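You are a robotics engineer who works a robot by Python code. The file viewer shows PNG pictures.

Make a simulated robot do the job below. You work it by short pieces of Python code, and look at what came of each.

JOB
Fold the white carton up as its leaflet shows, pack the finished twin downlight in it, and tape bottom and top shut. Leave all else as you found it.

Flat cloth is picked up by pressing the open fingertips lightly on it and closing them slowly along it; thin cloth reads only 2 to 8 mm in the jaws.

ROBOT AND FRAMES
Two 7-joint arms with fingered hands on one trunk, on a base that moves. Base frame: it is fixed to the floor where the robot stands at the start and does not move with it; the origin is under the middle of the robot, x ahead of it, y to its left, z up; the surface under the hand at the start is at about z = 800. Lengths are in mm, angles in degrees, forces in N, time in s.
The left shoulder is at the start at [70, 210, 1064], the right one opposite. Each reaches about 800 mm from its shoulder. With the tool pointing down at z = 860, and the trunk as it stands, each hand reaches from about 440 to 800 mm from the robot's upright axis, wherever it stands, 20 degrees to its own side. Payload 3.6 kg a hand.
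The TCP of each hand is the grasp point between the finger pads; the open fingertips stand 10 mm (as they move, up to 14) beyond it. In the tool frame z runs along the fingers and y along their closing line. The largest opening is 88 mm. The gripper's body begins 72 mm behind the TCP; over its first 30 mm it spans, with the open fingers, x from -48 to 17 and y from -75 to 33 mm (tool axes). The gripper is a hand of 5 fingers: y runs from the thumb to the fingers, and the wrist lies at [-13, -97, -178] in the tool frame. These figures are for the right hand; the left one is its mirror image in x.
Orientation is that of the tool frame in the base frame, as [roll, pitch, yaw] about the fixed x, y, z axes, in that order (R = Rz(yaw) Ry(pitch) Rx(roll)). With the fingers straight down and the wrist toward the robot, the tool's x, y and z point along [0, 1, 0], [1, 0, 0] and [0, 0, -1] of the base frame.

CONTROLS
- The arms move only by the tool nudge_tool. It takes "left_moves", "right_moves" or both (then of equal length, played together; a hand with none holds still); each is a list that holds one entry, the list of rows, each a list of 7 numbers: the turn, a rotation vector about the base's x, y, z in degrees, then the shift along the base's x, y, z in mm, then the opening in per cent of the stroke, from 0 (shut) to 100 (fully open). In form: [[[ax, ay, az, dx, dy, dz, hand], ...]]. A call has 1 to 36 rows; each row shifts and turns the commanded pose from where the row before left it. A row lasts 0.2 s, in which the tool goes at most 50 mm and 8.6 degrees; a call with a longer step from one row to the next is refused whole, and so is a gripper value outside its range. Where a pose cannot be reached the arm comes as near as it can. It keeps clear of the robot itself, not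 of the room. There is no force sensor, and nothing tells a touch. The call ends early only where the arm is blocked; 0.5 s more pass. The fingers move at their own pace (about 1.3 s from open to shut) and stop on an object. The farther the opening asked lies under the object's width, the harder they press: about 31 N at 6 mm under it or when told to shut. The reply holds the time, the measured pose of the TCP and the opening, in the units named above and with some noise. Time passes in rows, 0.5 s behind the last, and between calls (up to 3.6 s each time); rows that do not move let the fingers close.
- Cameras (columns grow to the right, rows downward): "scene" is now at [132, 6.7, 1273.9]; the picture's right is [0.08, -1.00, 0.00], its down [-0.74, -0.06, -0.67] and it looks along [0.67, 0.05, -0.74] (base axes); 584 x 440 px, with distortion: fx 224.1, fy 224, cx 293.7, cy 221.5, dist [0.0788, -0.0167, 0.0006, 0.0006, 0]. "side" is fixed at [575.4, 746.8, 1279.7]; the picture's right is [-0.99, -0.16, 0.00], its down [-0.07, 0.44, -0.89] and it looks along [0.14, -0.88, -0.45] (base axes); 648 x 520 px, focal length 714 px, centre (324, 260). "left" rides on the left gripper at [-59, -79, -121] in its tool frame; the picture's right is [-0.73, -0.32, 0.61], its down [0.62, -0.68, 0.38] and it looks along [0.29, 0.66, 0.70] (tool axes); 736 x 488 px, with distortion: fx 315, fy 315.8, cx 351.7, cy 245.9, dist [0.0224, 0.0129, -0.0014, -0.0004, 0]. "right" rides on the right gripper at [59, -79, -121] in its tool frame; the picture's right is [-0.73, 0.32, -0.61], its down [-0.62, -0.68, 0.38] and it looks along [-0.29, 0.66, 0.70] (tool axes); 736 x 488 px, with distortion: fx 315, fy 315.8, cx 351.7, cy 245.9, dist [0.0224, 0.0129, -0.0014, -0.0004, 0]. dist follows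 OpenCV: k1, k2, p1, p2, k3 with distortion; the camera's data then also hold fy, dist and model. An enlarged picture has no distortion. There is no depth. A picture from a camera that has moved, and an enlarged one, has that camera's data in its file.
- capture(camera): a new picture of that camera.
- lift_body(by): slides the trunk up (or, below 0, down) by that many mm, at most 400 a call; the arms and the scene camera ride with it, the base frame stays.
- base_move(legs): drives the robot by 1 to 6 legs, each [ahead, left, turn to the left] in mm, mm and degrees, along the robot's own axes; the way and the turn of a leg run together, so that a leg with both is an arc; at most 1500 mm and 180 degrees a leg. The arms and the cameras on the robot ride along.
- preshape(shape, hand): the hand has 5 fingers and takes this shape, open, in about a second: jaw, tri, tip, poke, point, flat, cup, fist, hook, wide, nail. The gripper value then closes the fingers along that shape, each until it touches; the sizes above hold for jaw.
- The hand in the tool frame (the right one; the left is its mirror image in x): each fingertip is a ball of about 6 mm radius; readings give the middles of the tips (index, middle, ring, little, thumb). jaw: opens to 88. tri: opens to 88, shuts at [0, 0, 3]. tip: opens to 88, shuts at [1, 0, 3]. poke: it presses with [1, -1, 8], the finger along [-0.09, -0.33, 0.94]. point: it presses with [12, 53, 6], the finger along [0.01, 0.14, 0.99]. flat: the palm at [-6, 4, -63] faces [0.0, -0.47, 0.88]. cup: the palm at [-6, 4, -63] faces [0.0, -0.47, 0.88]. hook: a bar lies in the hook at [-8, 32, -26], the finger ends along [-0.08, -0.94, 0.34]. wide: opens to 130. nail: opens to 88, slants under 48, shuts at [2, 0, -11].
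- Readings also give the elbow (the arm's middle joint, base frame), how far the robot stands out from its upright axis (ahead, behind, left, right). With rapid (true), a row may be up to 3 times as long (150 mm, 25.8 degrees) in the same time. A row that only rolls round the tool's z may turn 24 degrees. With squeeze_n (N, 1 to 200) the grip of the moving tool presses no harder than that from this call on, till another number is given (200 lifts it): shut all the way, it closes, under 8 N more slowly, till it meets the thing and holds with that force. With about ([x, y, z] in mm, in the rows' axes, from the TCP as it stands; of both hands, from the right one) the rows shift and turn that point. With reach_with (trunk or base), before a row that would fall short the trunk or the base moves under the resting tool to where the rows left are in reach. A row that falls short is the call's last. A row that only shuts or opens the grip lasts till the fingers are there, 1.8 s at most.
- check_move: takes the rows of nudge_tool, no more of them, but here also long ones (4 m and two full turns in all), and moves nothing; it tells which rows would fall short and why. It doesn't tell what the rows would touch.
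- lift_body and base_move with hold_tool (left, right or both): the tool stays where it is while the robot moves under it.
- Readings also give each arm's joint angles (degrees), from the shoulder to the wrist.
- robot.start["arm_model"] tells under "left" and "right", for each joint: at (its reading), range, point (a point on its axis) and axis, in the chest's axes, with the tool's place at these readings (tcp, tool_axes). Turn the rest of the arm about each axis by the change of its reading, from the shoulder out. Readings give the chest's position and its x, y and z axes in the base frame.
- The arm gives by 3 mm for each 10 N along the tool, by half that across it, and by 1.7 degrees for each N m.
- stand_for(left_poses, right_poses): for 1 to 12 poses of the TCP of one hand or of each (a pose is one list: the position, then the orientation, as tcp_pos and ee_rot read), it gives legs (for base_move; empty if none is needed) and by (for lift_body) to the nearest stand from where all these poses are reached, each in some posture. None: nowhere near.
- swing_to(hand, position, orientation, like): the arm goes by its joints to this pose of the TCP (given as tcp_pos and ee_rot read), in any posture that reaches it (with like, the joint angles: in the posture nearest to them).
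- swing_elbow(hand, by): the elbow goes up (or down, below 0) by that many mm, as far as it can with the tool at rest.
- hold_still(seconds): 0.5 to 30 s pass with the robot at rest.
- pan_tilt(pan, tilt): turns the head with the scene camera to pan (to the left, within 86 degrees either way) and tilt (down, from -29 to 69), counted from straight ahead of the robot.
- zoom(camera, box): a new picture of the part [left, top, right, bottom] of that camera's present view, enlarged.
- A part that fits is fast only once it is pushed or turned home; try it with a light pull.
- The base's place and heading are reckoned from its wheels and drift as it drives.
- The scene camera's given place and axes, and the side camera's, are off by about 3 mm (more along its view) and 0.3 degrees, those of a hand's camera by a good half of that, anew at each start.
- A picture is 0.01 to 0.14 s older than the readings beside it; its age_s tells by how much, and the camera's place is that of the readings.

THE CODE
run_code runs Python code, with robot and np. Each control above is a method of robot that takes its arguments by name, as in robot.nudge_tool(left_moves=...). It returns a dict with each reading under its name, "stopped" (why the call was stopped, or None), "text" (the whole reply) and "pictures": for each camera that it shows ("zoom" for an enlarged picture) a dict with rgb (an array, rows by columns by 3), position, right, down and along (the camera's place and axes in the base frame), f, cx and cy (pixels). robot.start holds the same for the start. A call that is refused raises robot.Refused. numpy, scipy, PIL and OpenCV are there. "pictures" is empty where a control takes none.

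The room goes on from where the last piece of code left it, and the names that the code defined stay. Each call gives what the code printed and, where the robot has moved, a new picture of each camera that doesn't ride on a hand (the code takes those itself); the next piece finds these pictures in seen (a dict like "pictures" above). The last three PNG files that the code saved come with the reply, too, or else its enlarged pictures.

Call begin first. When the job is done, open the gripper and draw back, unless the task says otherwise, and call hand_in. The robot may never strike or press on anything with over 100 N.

Request:
begin()

```text
The code runs in /workdir/runs/start0.
clock: 0.0
left_tcp_pos: [485.9, 296.4, 1064.1]
left_ee_rot: [-179.9, -0.1, 89.9]
left_opening: 87.7
left_shape: jaw
left_fingertips: [[-5.4, 48.1, 0.9], [9.4, 50.5, 2.7], [23.8, 50.1, 0.0], [36.0, 48.2, -16.4], [0.5, -49.9, 1.3]]
left_joint angles: [129.9, 69.4, -102.1, 113.6, 87.1, -80.9, 44.3]
left_elbow: [178.1, 487.5, 1147.0]
right_tcp_pos: [510.2, -168.5, 1032.7]
right_ee_rot: [-179.9, 0.0, 90.0]
right_opening: 87.5
right_shape: jaw
right_fingertips: [[5.6, 49.1, 2.0], [-8.0, 50.7, 2.9], [-22.1, 50.4, -0.3], [-35.9, 48.0, -15.9], [-0.1, -49.6, 1.5]]
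right_joint angles: [118.1, 50.7, -95.8, 114.7, -100.6, 80.9, -114.9]
right_elbow: [263.6, -430.1, 1164.1]
trunk travel left (down, up): [-600.0, 340.0]
robot x, y, heading: [-0.8, 0.6, -0.2]
stands out: [574.0, 267.0, 557.0, 494.0]
chest position: [2.0, 0.5, 1064.2]
chest axes: [[1.0, 0.0, -0.0025], [0.0, 1.0, -0.0004], [0.0025, 0.0004, 1.0]]
head pan, tilt: [4.4, 47.7]
at 0 s; pictures: scene, side
```

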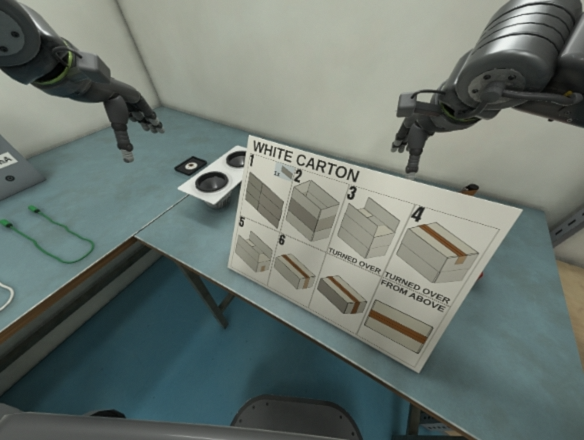

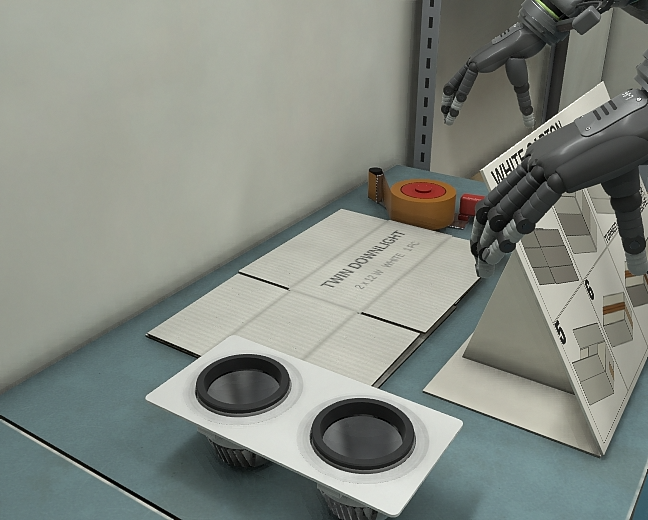

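```python
import numpy as np, cv2, time
from PIL import Image
def save(p,name): Image.fromarray(p['rgb']).save(name)
r=robot.zoom(camera='scene',box=[220,125,400,305]); save(r['pictures']['zoom'],'z1.png')
r=robot.zoom(camera='scene',box=[330,170,530,380]); save(r['pictures']['zoom'],'z2.png')
r=robot.zoom(camera='side',box=[330,130,530,280]); save(r['pictures']['zoom'],'z3.png')
print(r['text'])
print(robot.start['arm_model'])
```

```text
3.24 times; it has an f, cx and cy of its own
{'left': {'at': [129.92, 69.43, -102.11, 113.56, 87.11, -80.94, 44.27], 'range': [[-66.0, 170.0], [-23.0, 147.0], [-147.0, 147.0], [2.0, 144.0], [-164.0, 164.0], [-81.0, 81.0], [-172.0, 172.0]], 'point': [[67.4, 141.9, 0.4], [67.4, 209.9, 0.4], [92.1, 296.0, 21.2], [174.2, 487.0, 82.4], [252.5, 443.8, 121.5], [382.9, 307.3, 181.4], [416.2, 307.3, 137.6]], 'axis': [[0.0, -1.0, -0.0004], [-0.6435, -0.0003, 0.7654], [-0.269, -0.9361, -0.2265], [0.4788, 0.0741, -0.8748], [-0.6585, 0.6893, -0.3021], [-0.5557, -0.716, -0.4224], [-0.6048, -0.0004, 0.7964]], 'slides': [False, False, False, False, False, False, False], 'tcp': [480.5, 294.8, 3.9], 'tool_axes': [[-0.0003, 1.0, 0.0004], [1.0, 0.0003, 0.0037], [0.0037, 0.0004, -1.0]]}, 'right': {'at': [118.14, 50.66, -95.79, 114.67, -100.56, 80.91, -114.86], 'range': [[-66.0, 170.0], [-23.0, 147.0], [-147.0, 147.0], [2.0, 144.0], [-164.0, 164.0], [-81.0, 81.0], [-172.0, 172.0]], 'point': [[67.4, -142.8, 0.3], [67.4, -210.7, 0.2], [118.8, -281.9, 27.8], [259.8, -429.7, 100.3], [323.1, -359.0, 123.3], [407.5, -181.6, 148.2], [440.7, -181.6, 104.4]], 'axis': [[0.0, -1.0, -0.0004], [0.4738, 0.0004, -0.8806], [0.5582, -0.7735, 0.3], [-0.4027, 0.0635, 0.9131], [0.4262, 0.8959, 0.1256], [-0.7225, 0.4207, -0.5487], [0.6049, 0.0003, -0.7963]], 'slides': [False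, False, False, False, False, False, False], 'tcp': [505.0, -168.9, -29.3], 'tool_axes': [[0.0001, 1.0, 0.0004], [1.0, -0.0001, 0.0039], [0.0039, 0.0004, -1.0]]}}
at 0 s; pictures: z1.png, z2.png, z3.png
```

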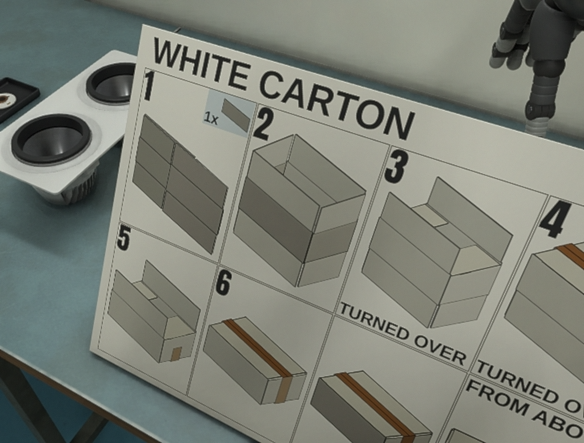

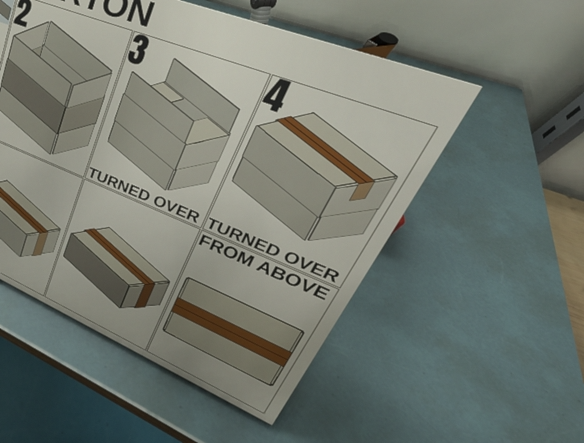

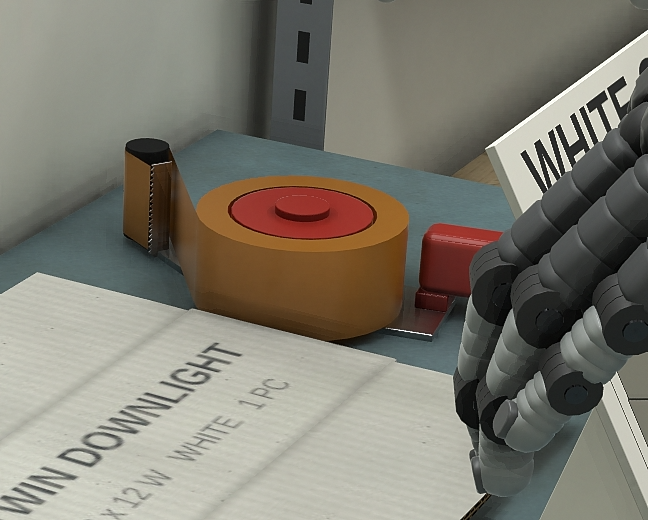

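```python
r=robot.capture(camera='left'); save(r['pictures']['left'],'l.png'); print({k:v for k,v in r['pictures']['left'].items() if k!='rgb'})
r=robot.capture(camera='right'); save(r['pictures']['right'],'r.png')
ims=[]
for box in ([240,150,345,230],[330,185,440,268],[395,200,505,285],[225,220,325,295],[265,235,375,318],[345,280,450,360]):
    r=robot.zoom(camera='scene',box=box); ims.append(r['pictures']['zoom']['rgb'])
print([i.shape for i in ims])
h=min(i.shape[0] for i in ims); w=min(i.shape[1] for i in ims)
Image.fromarray(np.vstack([np.hstack([i[:h,:w] for i in ims[:3]]),np.hstack([i[:h,:w] for i in ims[3:]])])).save('z.png')
```

```text
{'position': array([ 408.6,  237.1, 1186.9]), 'right': array([-0.3226, -0.7263, -0.6071]), 'down': array([-0.6813,  0.6234, -0.3838]), 'along': array([ 0.6571,  0.2899, -0.6958]), 'f': 315.0, 'cx': 351.7, 'cy': 245.9, 'fy': 315.8, 'dist': array([ 0.0224,  0.0129, -0.0014, -0.0004,  0.    ]), 'model': 'radial', 'age_s': 0.041}
[(443, 584, 3), (443, 584, 3), (443, 584, 3), (443, 584, 3), (443, 584, 3), (443, 584, 3)]
at 0 s; pictures: l.png, r.png, z.png
```

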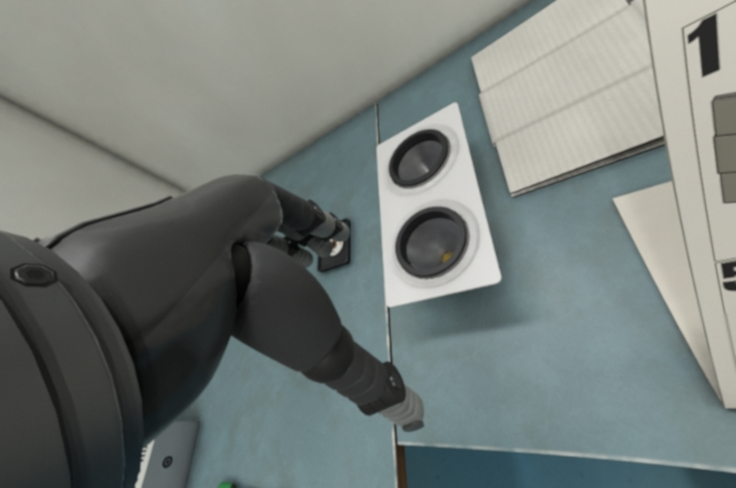

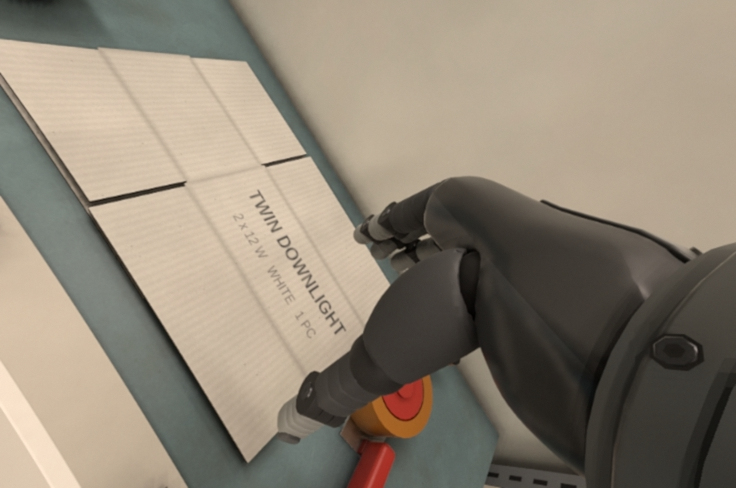

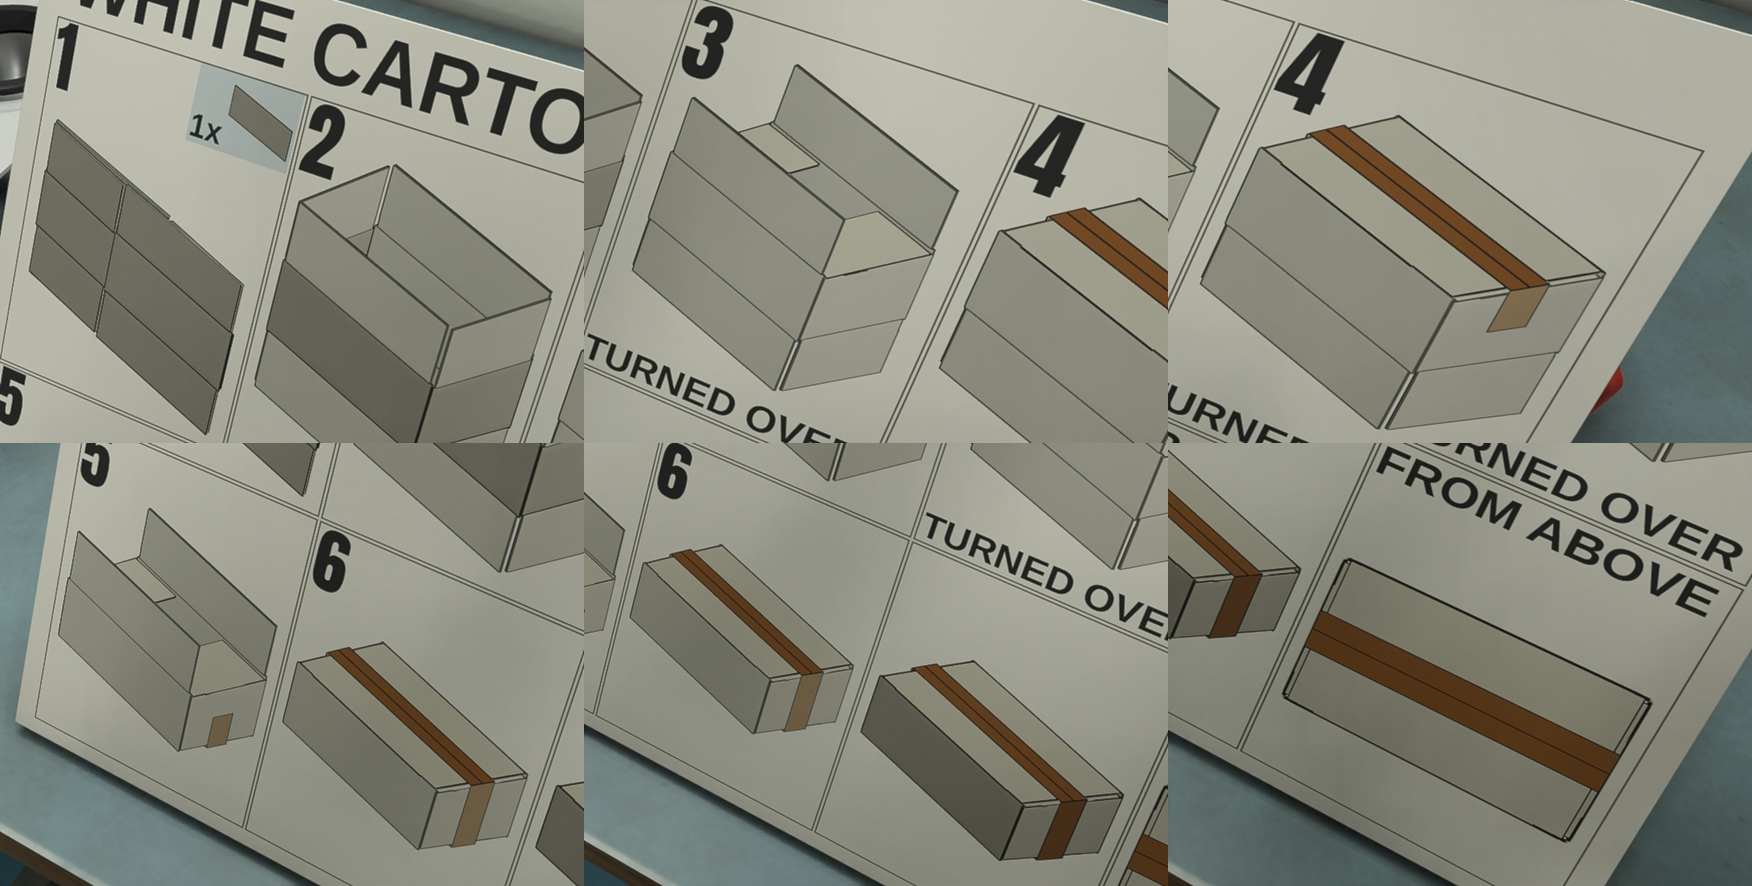

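```python
from scipy.spatial.transform import Rotation as Rot
from PIL import ImageDraw
np.set_printoptions(precision=1,suppress=True,linewidth=160)
def K(p): return np.array([[p['f'],0,p['cx']],[0,p.get('fy',p['f']),p['cy']],[0,0,1.]])
def Rc(p): return np.stack([p['right'],p['down'],p['along']],1)
def ray(p,uv):
    d=p.get('dist',None)
    x=cv2.undistortPoints(np.array([[uv]],float),K(p),None if d is None else np.array(d,float))[0,0]
    v=Rc(p)@np.array([x[0],x[1],1.]); return np.array(p['position'],float),v/np.linalg.norm(v)
def onz(p,uv,z):
    o,v=ray(p,uv); return o+v*(z-o[2])/v[2]
def onplane(p,uv,pt,n):
    o,v=ray(p,uv); n=np.array(n,float); return o+v*((np.array(pt)-o)@n)/(v@n)
def proj(p,X):
    X=np.atleast_2d(np.array(X,float)); c=(X-p['position'])@Rc(p)
    d=p.get('dist',None)
    uv,_=cv2.projectPoints(c,np.zeros(3),np.zeros(3),K(p),None if d is None else np.array(d,float))
    return uv[:,0]
def tri(*obs):
    A=np.zeros((3,3));b=np.zeros(3);rs=[]
    for p,uv in obs:
        o,v=ray(p,uv);M=np.eye(3)-np.outer(v,v);A+=M;b+=M@o;rs.append((o,M))
    X=np.linalg.solve(A,b);return X,np.array([np.linalg.norm(M@(X-o)) for o,M in rs])
def cap(c,name=None):
    p=robot.capture(camera=c)['pictures'][c]
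    if name: save(p,name)
    return p
def zoom(c,box,name=None):
    p=robot.zoom(camera=c,box=box)['pictures']['zoom']
    if name: save(p,name)
    return p
P0={'scene':robot.start['pictures']['scene'],'side':robot.start['pictures']['side'],'left':cap('left'),'right':cap('right')}
r=robot.lift_body(by=250); print(r['text']); print(r.keys())
r=robot.pan_tilt(pan=-25,tilt=50); P1=cap('scene','s1.png')
r=robot.pan_tilt(pan=45,tilt=45); P2=cap('scene','s2.png')
r=robot.pan_tilt(pan=-70,tilt=40); P3=cap('scene','s3.png')
r=robot.pan_tilt(pan=0,tilt=52)
```

```text
clock: 3.7
left_tcp_pos: [487.3, 295.8, 1314.6]
left_ee_rot: [-179.9, -0.1, 89.9]
left_opening: 87.7
left_shape: jaw
left_fingertips: [[-5.4, 48.1, 0.9], [9.4, 50.5, 2.7], [23.8, 50.1, 0.0], [36.0, 48.2, -16.4], [0.5, -49.9, 1.3]]
left_joint angles: [129.4, 69.5, -101.8, 113.6, 87.0, -81.0, 44.3]
left_elbow: [177.6, 486.2, 1398.4]
right_tcp_pos: [510.0, -168.6, 1280.8]
right_ee_rot: [-179.9, 0.1, 90.0]
right_opening: 87.5
right_shape: jaw
right_fingertips: [[5.6, 49.1, 2.0], [-8.0, 50.7, 2.9], [-22.1, 50.4, -0.3], [-35.9, 48.0, -15.9], [-0.1, -49.6, 1.5]]
right_joint angles: [117.9, 50.7, -95.7, 114.8, -100.7, 81.0, -114.7]
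right_elbow: [262.8, -429.3, 1413.2]
trunk travel left (down, up): [-850.0, 90.0]
robot x, y, heading: [-0.8, 0.6, -0.2]
stands out: [574.0, 267.0, 557.0, 494.0]
chest position: [3.7, 0.4, 1314.2]
chest axes: [[1.0, 0.0, -0.0026], [0.0, 1.0, -0.0005], [0.0026, 0.0005, 1.0]]
head pan, tilt: [4.4, 47.7]
dict_keys(['stopped', 'text', 'clock', 'left_tcp_pos', 'left_ee_rot', 'left_opening', 'left_shape', 'left_fingertips', 'left_joint angles', 'left_elbow', 'right_tcp_pos', 'right_ee_rot', 'right_opening', 'right_shape', 'right_fingertips', 'right_joint angles', 'right_elbow', 'trunk travel left (down, up)', 'robot x, y, heading', 'stands out', 'chest position', 'chest axes', 'head pan, tilt', 'pictures'])
at 11 s; pictures: scene, side, s1.png, s2.png, s3.png
```

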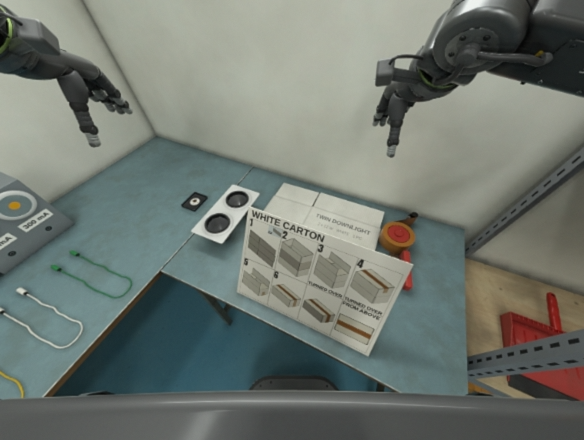

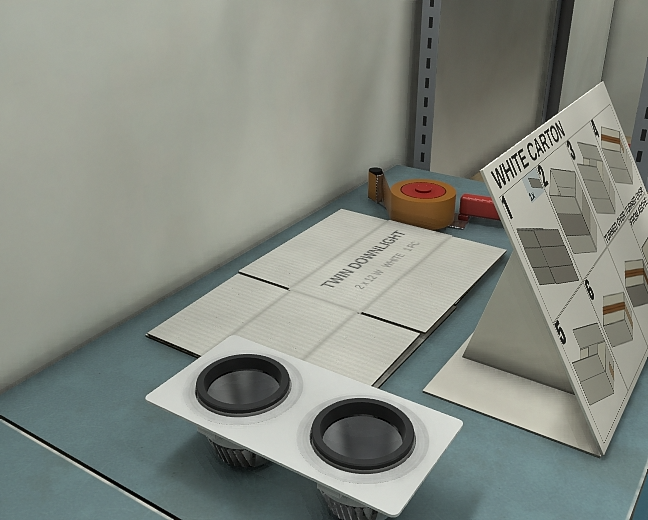

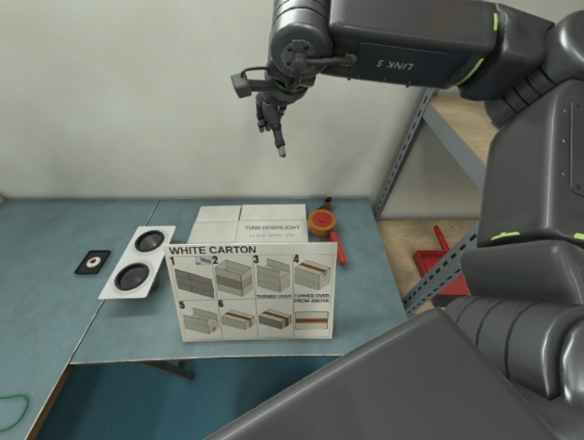

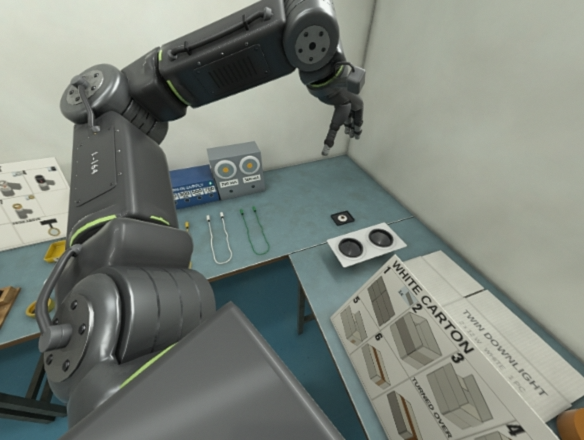

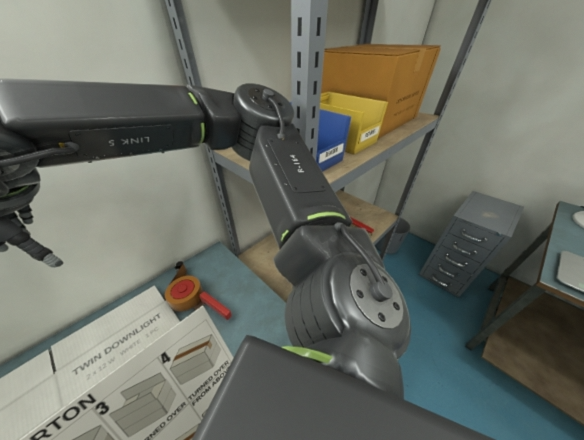

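```python
for n,uv in dict(frontL=(70,363),frontR=(335,356),backL=(158,201),backR=(368,199),Rmid=(408,315),cartBL=(199,206),cartBR=(306,204),leafBL=(182,342),leafBR=(333,339)).items():
    print(n,onz(P1,uv,800))
S=P0['side']
for n,uv in dict(cartBL=(146,335),cartBR=(341,209),cartFR=(505,250),leafbackL=(423,391),leafFL=(603,455),tabBR=(401,165)).items():
    print(n,onz(S,uv,800),onz(S,uv,806))
R0=P0['right'];L0=P0['left']
print(tri((S,(146,335)),(R0,(247,62)),(L0,(471,57))))
print(tri((S,(505,250)),(R0,(248,461))))
print(tri((S,(423,331)),(R0,(91,206))))
print(tri((S,(238,271)),(R0,(310,156))))
print('leaf top',tri((S,(482,169)),(P0['scene'],(248,135)),(P1,(164,244))),tri((S,(603,82)),(P0['scene'],(523,209)),(P1,(338,242))))
print('DL',tri((S,(463,421)),(L0,(501,282))),tri((S,(146,399)),(L0,(377,147))),tri((S,(232,335)),(L0,(456,102))))
```

```text
frontL [478.8 449.3 800. ]
frontR [ 186.5 -186.9  800. ]
backL [1029.9  207.3  800. ]
backR [ 649.4 -649.1  800. ]
Rmid [ 187.6 -446.2  800. ]
cartBL [925.7  52.8 800. ]
cartBR [ 739.9 -380.3  800. ]
leafBL [400.7 186.3 800. ]
leafBR [ 223.7 -203.9  800. ]
cartBL [911.5  43.2 800. ] [907.3  52.  806. ]
cartBR [ 728.9 -395.9  800. ] [ 727.  -381.6  806. ]
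cartFR [ 457.3 -273.7  800. ] [ 458.7 -260.9  806. ]
leafbackL [569.  102.7 800. ] [569.1 110.8 806. ]
leafFL [393. 177. 800.] [395.3 184.1 806. ]
tabBR [ 640.4 -645.4  800. ] [ 639.6 -628.   806. ]
(array([913. ,  47.3, 806.7]), array([5.2, 2.2, 4.7]))
(array([ 459.9, -252.1,  810.2]), array([0.1, 0.1]))
(array([574. ,   0.6, 813.4]), array([0.5, 0.5]))
(array([ 839. , -119.3,  813.5]), array([2.1, 2.1]))
leaf top (array([ 533.3,  121.3, 1065.6]), array([1.8, 3.1, 4.1])) (array([ 361.8, -261.6, 1065.4]), array([3.4, 1.6, 2.6]))
DL (array([535.7, 243.2, 877.9]), array([1.6, 1.6])) (array([819.1, 256.4, 879.2]), array([3.2, 3.2])) (array([771. , 140.7, 878.8]), array([2.7, 2.7]))
at 11 s; pictures: none, as the robot has not moved
```

```python
TH=-24.2
RT=Rot.from_euler('z',TH,degrees=True).as_matrix()   # table -> base
def T2B(p): return np.array(p,float)@RT.T
def B2T(p): return np.array(p,float)@RT
def ortho(p,z,ur,vr,s=1.0,name=None,grid=100):
    us=np.arange(ur[1],ur[0],-1/s); vs=np.arange(vr[1],vr[0],-1/s)
    U,V=np.meshgrid(us,vs,indexing='ij')
    X=T2B(np.stack([U,V,np.full_like(U,z)],-1).reshape(-1,3))
    c=(X-p['position'])@Rc(p)
    x=c[:,0]/c[:,2];y=c[:,1]/c[:,2]
    d=p.get('dist',None)
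    if d is not None:
        r2=x*x+y*y;k=1+d[0]*r2+d[1]*r2*r2
        x,y=x*k+2*d[2]*x*y+d[3]*(r2+2*x*x),y*k+d[2]*(r2+2*y*y)+2*d[3]*x*y
        bad=(r2>3.5)|(c[:,2]<=0)
    else: bad=c[:,2]<=0
    mx=(x*p['f']+p['cx']);my=(y*p.get('fy',p['f'])+p['cy']);mx[bad]=-10
    im=cv2.remap(p['rgb'],mx.reshape(U.shape).astype('f4'),my.reshape(U.shape).astype('f4'),cv2.INTER_CUBIC)
    I=Image.fromarray(im);D=ImageDraw.Draw(I,'RGBA')
    if grid:
        for u in range(int(np.ceil(ur[0]/grid)*grid),int(ur[1]),grid):
            D.line([(0,(ur[1]-u)*s),(I.width,(ur[1]-u)*s)],fill=(255,255,0,90));D.text((2,(ur[1]-u)*s),str(u),fill=(255,0,0,255))
        for v in range(int(np.ceil(vr[0]/grid)*grid),int(vr[1]),grid):
            D.line([((vr[1]-v)*s,0),((vr[1]-v)*s,I.height)],fill=(255,255,0,90));D.text(((vr[1]-v)*s+2,2),str(v),fill=(255,0,0,255))
    if name:I.save(name)
    return np.array(I)
a=ortho(P1,800,(-200,950),(-700,1300),0.6,'o1.png')
a=ortho(P2,800,(-900,950),(-300,1300),0.6,'o2.png')
a=ortho(R0,812,(450,900),(-250,500),1.6,'o3.png',50)
print('post',B2T(tri((P1,(440,268)),(P3,(308,150)))[0]))
for uv in [(306,20),(308,160)]:
    o,v=ray(P3,uv);print(B2T(o),B2T(v*1000))
for uv in [(410,303),(470,240)]:
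    o,v=ray(P1,uv);print(B2T(o),B2T(v*1000))
for uv in [(470,365),(580,348)]:
    o,v=ray(seen['scene'],uv);print(B2T(o),B2T(v*1000))
```

```text
post [  86.4   29.1 1559.8]
[ 108.   -38.3 1535.6] [ 668.3 -743.9    9.3]
[ 108.   -38.3 1535.6] [ 586.9 -692.7 -419.3]
[ 125.8   21.7 1521.4] [ 309.8 -434.6 -845.7]
[ 125.8   21.7 1521.4] [ 454.9 -608.3 -650.4]
[ 117.3   53.4 1518.8] [ 311.3 -448.1 -838. ]
[ 117.3   53.4 1518.8] [ 411.3 -606.7 -680.2]
at 11 s; pictures: o1.png, o2.png, o3.png
```

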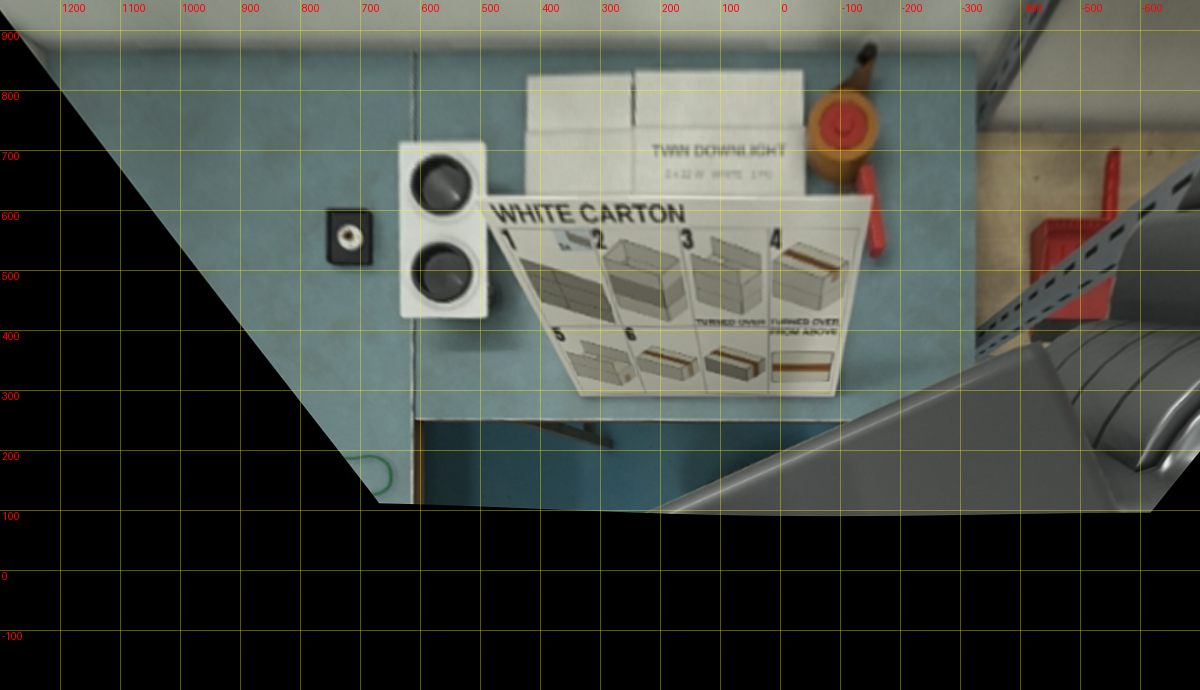

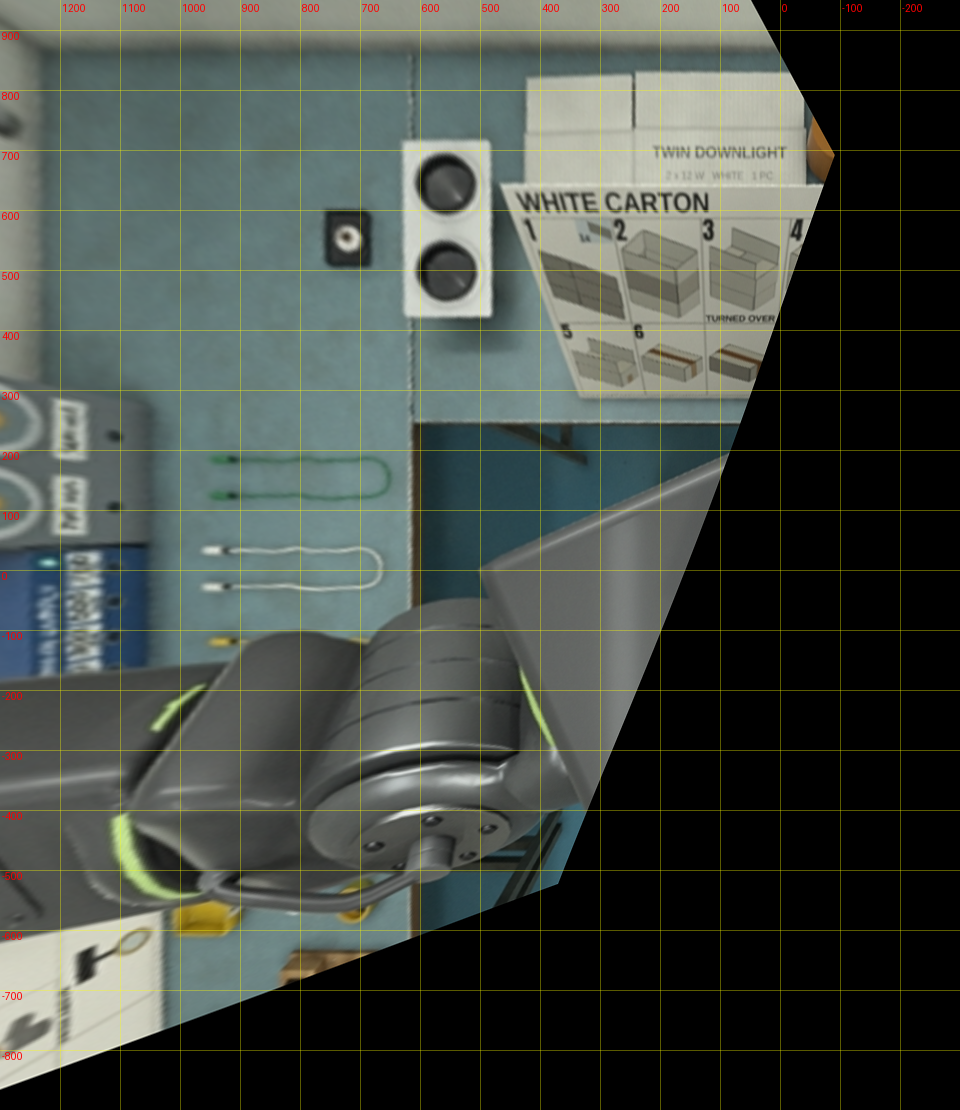

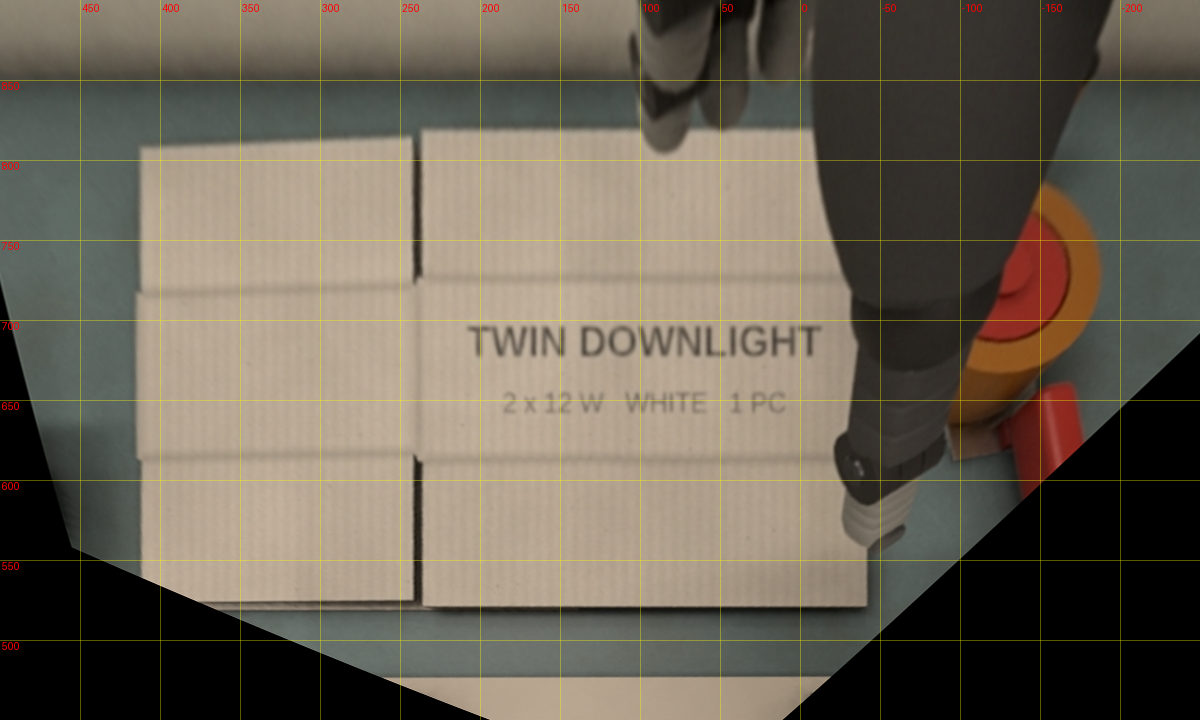

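```python
AM=robot.start['arm_model']
def unit(v): v=np.array(v,float); return v/np.linalg.norm(v)
def rv(v): return Rot.from_rotvec(np.array(v,float),degrees=True).as_matrix()
def fk_chest(h,q):
    m=AM[h];R=np.eye(3);t=np.zeros(3);pts=[];axs=[]
    for i in range(7):
        p=R@np.array(m['point'][i])+t;a=R@unit(m['axis'][i]);pts.append(p);axs.append(a)
        Ri=Rot.from_rotvec(a*np.radians(q[i]-m['at'][i])).as_matrix()
        R=Ri@R;t=Ri@(t-p)+p
    return R@np.array(m['tcp'])+t,R@np.array(m['tool_axes']).T,np.array(pts),np.array(axs)
ST={}
def upd(r):
    if 'left_tcp_pos' in r: ST.update({k:v for k,v in r.items() if k!='pictures'})
    return r
def pose(h):
    return B2T(ST[h+'_tcp_pos']),RT.T@Rot.from_euler('xyz',ST[h+'_ee_rot'],degrees=True).as_matrix()
def chest(): return B2T(ST['chest position']),RT.T@np.array(ST['chest axes']).T
def ori(z,y):
    z=unit(z);y=np.array(y,float);y=unit(y-z*(y@z));return np.stack([np.cross(y,z),y,z],1)
def ik(h,p,R,q0=None,ch=None,it=80):
    cp,cR=ch if ch is not None else chest()
    pc=cR.T@(np.array(p,float)-cp);Rcc=cR.T@R
    q=np.array(ST[h+'_joint angles'] if q0 is None else q0,float);rg=np.array(AM[h]['range'])
    for k in range(it):
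        t,Rr,pts,axs=fk_chest(h,q)
        e=np.r_[pc-t,200*Rot.from_matrix(Rcc@Rr.T).as_rotvec()]
        if np.linalg.norm(e)<0.5:break
        J=np.vstack([np.cross(axs,t-pts).T,200*axs.T])
        w=np.ones(7)
        for _ in range(3):
            Jw=J*w;dq=w*(Jw.T@np.linalg.solve(Jw@Jw.T+100*np.eye(6),e))
            bad=((q<=rg[:,0]+1)&(dq<0))|((q>=rg[:,1]-1)&(dq>0))
            if not bad.any():break
            w[bad]=0
        dq=np.degrees(dq);dq*=min(1,15/max(1e-9,np.abs(dq).max()))
        q=np.clip(q+dq,rg[:,0]+1,rg[:,1]-1)
    return q,np.linalg.norm(e),(pts@cR.T+cp)
CMD={};OP={'left':100,'right':100}
def sync(*hs):
    for h in hs or ('left','right'): CMD[h]=pose(h)
def show(*hs):
    for h in hs or ('left','right'):
        p,R=pose(h)
        s=f"{h}: p={p} z={np.round(R[:,2]*100)} y={np.round(R[:,1]*100)} op={ST[h+'_opening']} elb={B2T(ST[h+'_elbow']).round()} q={np.round(ST[h+'_joint angles'])}"
        if h in CMD: s+=f" dp={p-CMD[h][0]} dr={Rot.from_matrix(R@CMD[h][1].T).as_rotvec(degrees=True)}"
        print(s)
    print('  chest',chest()[0],'t',ST['clock'])
def base_to(u,v,hd=0,hold=None):
    x,y,a=ST['robot x, y, heading'];tgt=T2B([u,v,0])[:2];d=tgt-np.array([x,y]);c,s=np.cos(np.radians(a)),np.sin(np.radians(a))
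    legs=[]
    if np.linalg.norm(d)>2: legs.append([float(c*d[0]+s*d[1]),float(-s*d[0]+c*d[1]),0])
    if abs(hd+TH-a)>0.4: legs.append([0,0,float(hd+TH-a)])
    if not legs: return
    kw={} if hold is None else {'hold_tool':hold}
    r=upd(robot.base_move(legs=legs,**kw));x,y,a=ST['robot x, y, heading']
    print('base',B2T([x,y,0]),a-TH,r['stopped']);sync()
upd(robot.hold_still(seconds=0.5));sync();show()
for h in ('left','right'):
    t,Rr,pts,axs=fk_chest(h,ST[h+'_joint angles']);cp,cR=chest();print(cR@t+cp)
base_to(-20,170,0);show()
upd(robot.pan_tilt(pan=0,tilt=52))
```

```text
left: p=[ 321.2  467.9 1314.8] z=[  -0.    0. -100.] y=[91. 41. -0.] op=87.7 elb=[ -36.  517. 1396.] q=[ 130.   70. -102.  114.   87.  -81.   44.] dp=[0. 0. 0.] dr=[0. 0. 0.]
right: p=[ 533.8   55.9 1283. ] z=[  -0.   -0. -100.] y=[91. 41. -0.] op=87.5 elb=[ 416. -284. 1413.] q=[ 118.   51.  -96.  115. -101.   81. -115.] dp=[0. 0. 0.] dr=[0. 0. 0.]
  chest [   3.1    1.7 1314.3] t 11.5
[ 320.2  467.2 1316. ]
[ 532.2   54.7 1283.7]
base [-18.6 174.6   0. ] 1.0999999999999979 None
left: p=[ 460.6  476.7 1315.1] z=[  -0.   -0. -100.] y=[100.   2.  -0.] op=87.7 elb=[ 149.  660. 1397.] q=[ 130.   70. -102.  114.   87.  -81.   44.] dp=[0. 0. 0.] dr=[0. 0. 0.]
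right: p=[ 492.1   13.2 1282.5] z=[  -0.   -0. -100.] y=[100.   2.  -0.] op=87.5 elb=[ 253. -252. 1412.] q=[ 118.   51.  -96.  115. -101.   81. -115.] dp=[0. 0. 0.] dr=[0. 0. 0.]
  chest [ -16.9  173.2 1314. ] t 14.4
at 15 s; pictures: scene, side
```

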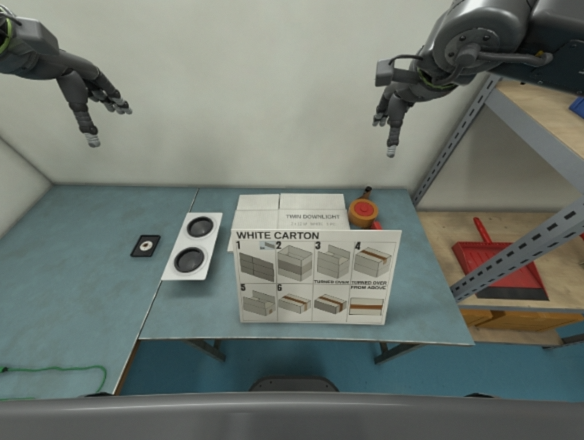

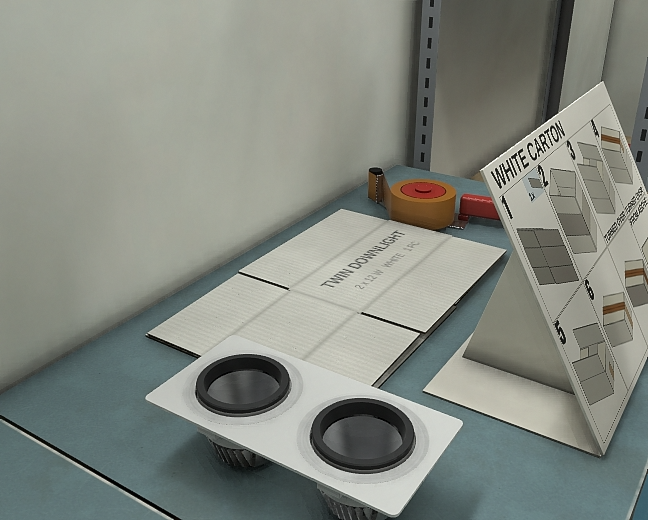

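```python
G1=zoom('scene',[325,178,422,251],'g1.png')
G2=zoom('side',[355,150,463,237],'g2.png')
Rr=cap('right');print(proj(Rr,T2B([720,-110,830])))
uv=proj(Rr,T2B([700,-120,830]))[0]
G3=zoom('right',[int(uv[0]-90),int(uv[1]-60),int(uv[0]+90),int(uv[1]+60)],'g3.png')
```

```text
[[296.2 308.3]]
at 15 s; pictures: g1.png, g2.png, g3.png
```

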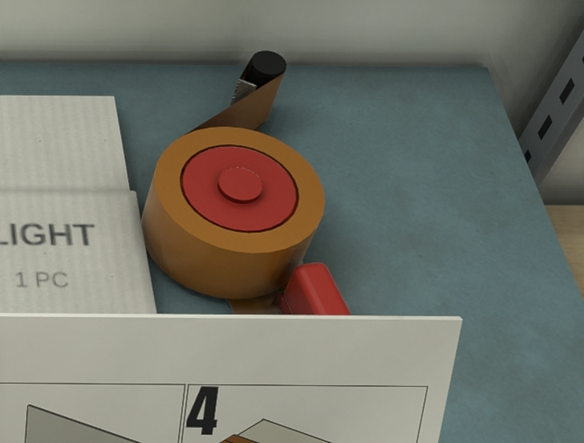

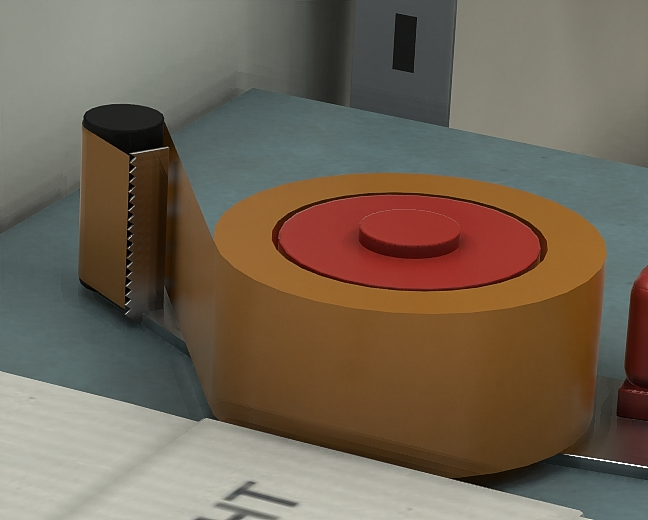

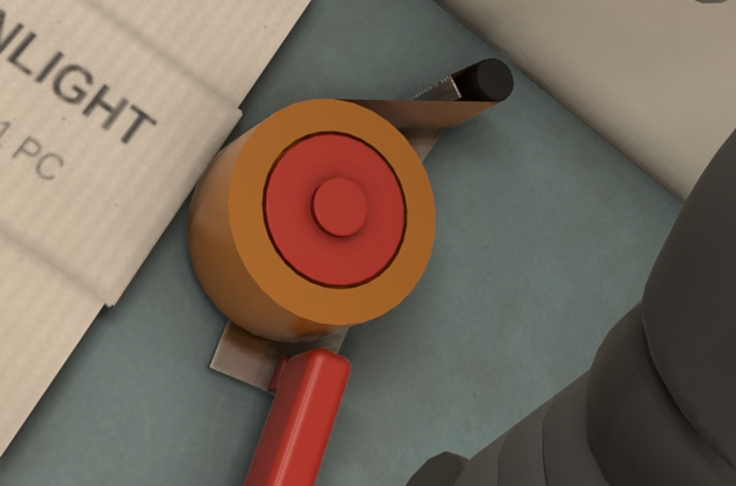

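```python
def interp(p0,R0,p1,R1,n):
    w=Rot.from_matrix(R1@R0.T).as_rotvec()
    return [(p0+(p1-p0)*k/n,Rot.from_rotvec(w*k/n).as_matrix()@R0) for k in range(1,n+1)]
def nsteps(p0,R0,p1,R1,v,w):
    return max(1,int(np.ceil(np.linalg.norm(p1-p0)/v-1e-6)),int(np.ceil(np.degrees(Rot.from_matrix(R1@R0.T).magnitude())/w-1e-6)))
def torows(start,seq,ops):
    rows=[];p0,R0=start
    for (p,R),o in zip(seq,ops):
        rows.append([*map(float,T2B(Rot.from_matrix(R@R0.T).as_rotvec(degrees=True))),*map(float,T2B(p-p0)),float(o)]);p0,R0=p,R
    return rows
def play(seqs,ops=None,quiet=False,**kw):
    # seqs: {hand:[(p,R),...]} in bench axes
    n=len(next(iter(seqs.values())));ops=ops or {}
    O={h:(list(ops[h]) if h in ops and np.ndim(ops[h]) else [ops.get(h,OP[h])]*n) for h in seqs}
    for a in range(0,n,36):
        args={h+'_moves':[torows(CMD[h],s[a:a+36],O[h][a:a+36])] for h,s in seqs.items()}
        r=upd(robot.nudge_tool(**args,**kw))
        for h,s in seqs.items(): CMD[h]=s[a:a+36][-1];OP[h]=O[h][a:a+36][-1]
        extra=[l for l in r['text'].split('\n') if l.split(':')[0] not in r]
        if r['stopped'] or extra:
            print('STOP/NOTE:',r['stopped'],extra);show(*seqs)
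            if r['stopped'] or any(np.linalg.norm(pose(h)[0]-CMD[h][0])>15 for h in seqs):
                sync(*seqs);raise RuntimeError('stopped')
    if not quiet: show(*seqs)
    return r
def mkseq(h,wps,v=40,w=7,start=None):
    p0,R0=start or CMD[h];seq=[]
    for wp in wps:
        p,R=wp if isinstance(wp,tuple) else (wp,None)
        p=p0 if p is None else np.array(p,float);R=R0 if R is None else R
        seq+=interp(p0,R0,p,R,nsteps(p0,R0,p,R,v,w));p0,R0=p,R
    return seq
def go(h,p=None,R=None,op=None,v=40,w=7,**kw):
    return play({h:mkseq(h,[(p,R)],v,w)},None if op is None else {h:op},**kw)
def path(h,wps,op=None,v=40,w=7,**kw):
    return play({h:mkseq(h,wps,v,w)},None if op is None else {h:op},**kw)
def rel(h,d,**kw): return go(h,CMD[h][0]+np.array(d,float),**kw)
def grip(h,op,**kw): return play({h:[CMD[h]]},{h:op},**kw)
def both(L,Rr,v=40,w=7,ops=None,**kw):
    T={}
    for h,(p,R) in (('left',L),('right',Rr)):
        T[h]=(CMD[h][0] if p is None else np.array(p,float),CMD[h][1] if R is None else R)
    n=max(nsteps(*CMD[h],*T[h],v,w) for h in T)
    return play({h:interp(*CMD[h],*T[h],n) for h in T},ops,**kw)
def check(h,wps):
    seq=[];p0,R0=CMD[h]
    for wp in wps:
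        p,R=wp if isinstance(wp,tuple) else (wp,None)
        p=p0 if p is None else np.array(p,float);R=R0 if R is None else R
        seq.append((p,R));p0,R0=p,R
    r=robot.check_move(**{h+'_moves':[torows(CMD[h],seq,[OP[h]]*len(seq))]});print(h,r['text']);return r
def lift_to(z,hold=None):
    kw={} if hold is None else {'hold_tool':hold}
    r=upd(robot.lift_body(by=float(z-chest()[0][2]),**kw))
    if r['stopped']:print(r['stopped'])
    for h in ('left','right'):
        if hold not in (h,'both'): sync(h)
SC=seen['scene'];SD=seen['side']
for n,a,b in [('TL',(231,230),(482,169)),('TR',(401,230),(603,82)),('BL',(240,322),(603,455))]:
    X,e=tri((SC,a),(SD,b));print(n,B2T(X),e)
print(B2T(onz(SC,(385,324),803)),B2T(onz(SD,(423,391),803)),B2T(onz(SD,(463,358),803)))
for n,uv in dict(frontL=(137,338),frontR=(474,345),backL=(198,188),backR=(405,189)).items(): print(n,B2T(onz(SC,uv,800)))
LEAF0=zoom('side',[400,60,648,470],'leaf0.png')
lift_to(1400)
for t in (0,15,25):
    R=ori([-np.sin(np.radians(t)),0,-np.cos(np.radians(t))],[1,0,0])
    check('left',[([440,200,1200],R),[428,120,1050]])
```

```text
TL [ 432.6  335.6 1066.7] [0.4 0.4]
TR [ 435.2  -80.1 1067.7] [3.5 3.5]
BL [284.9 335.2 810.3] [0.4 0.4]
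[291.7 -89.4 803. ] [475.2 330.6 803. ] [464.3 248.2 803. ]
frontL [247.7 616.4 800. ]
frontR [ 250.3 -316.4  800. ]
backL [854.1 622.  800. ]
backR [ 864.1 -311.1  800. ]
left every row is in reach
left fingertips at the last pose, as now bent (base frame): [[480.0, -91.0, 1050.0], [487.0, -79.0, 1049.0], [492.0, -66.0, 1052.0], [496.0, -53.0, 1068.0], [392.0, -46.0, 1051.0]]
left every row is in reach
left fingertips at the last pose, as now bent (base frame): [[478.0, -90.0, 1038.0], [484.0, -78.0, 1036.0], [491.0, -65.0, 1039.0], [498.0, -54.0, 1055.0], [393.0, -46.0, 1064.0]]
left every row is in reach
left fingertips at the last pose, as now bent (base frame): [[475.0, -89.0, 1030.0], [481.0, -76.0, 1028.0], [488.0, -64.0, 1031.0], [498.0, -54.0, 1046.0], [396.0, -48.0, 1072.0]]
at 17 s; pictures: scene, side, leaf0.png
```

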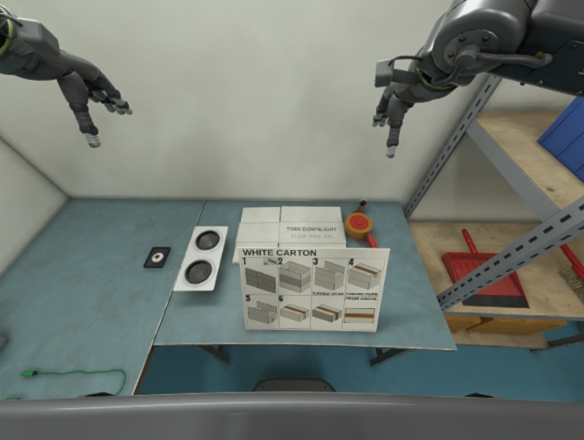

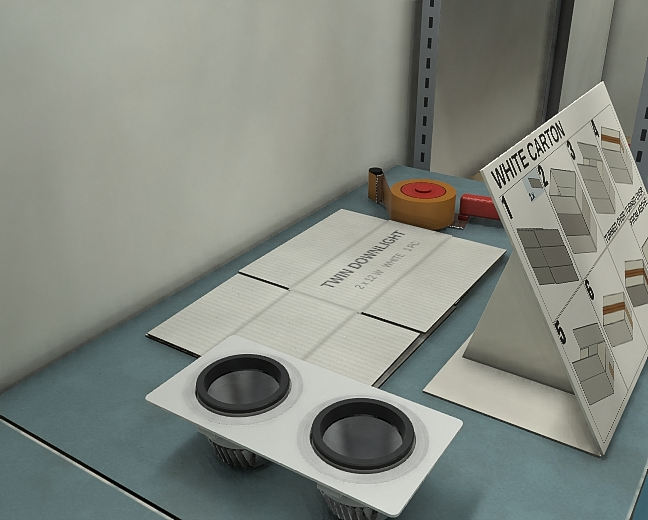

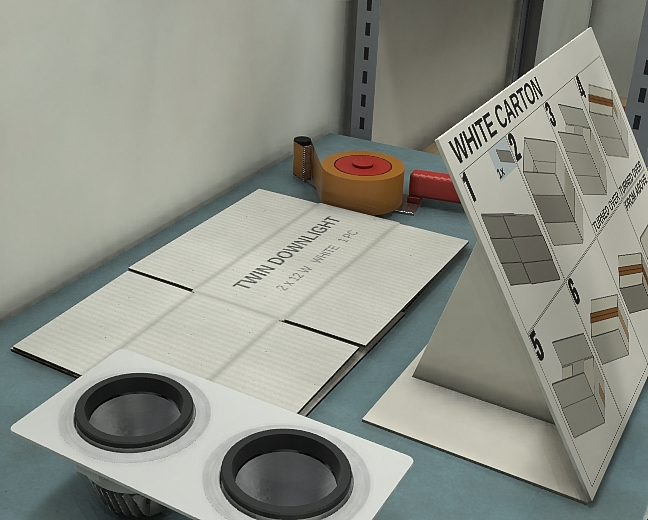

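```python
for uv in [(463,358),(490,300),(513,257)]: print(B2T(onplane(SD,uv,T2B([0,248,0]),T2B([0,1,0]))))
R=ori([0,0,-1],[0.3,-1,0])
check('left',[([640,380,1150],R)])
go('left',[640,380,1150],R)
LB=cap('left','l.png')
```

```text
[464.3 248.  802.9]
[440.5 248.  888.4]
[421.5 248.  946.3]
left every row is in reach
left fingertips at the last pose, as now bent (base frame): [[726.0, 36.0, 1150.0], [739.0, 33.0, 1149.0], [753.0, 31.0, 1152.0], [767.0, 32.0, 1168.0], [744.0, 134.0, 1151.0]]
left: p=[ 640.2  378.1 1149.1] z=[  -0.   -1. -100.] y=[ 28. -96.   1.] op=87.7 elb=[ 333.  498. 1363.] q=[ 84.  26. -91.  37. 125. -68. -72.] dp=[ 0.2 -1.9 -0.9] dr=[-0.3  0.1 -0.2]
  chest [ -15.   169.5 1398.8] t 19.9
at 20 s; pictures: scene, side, l.png
```

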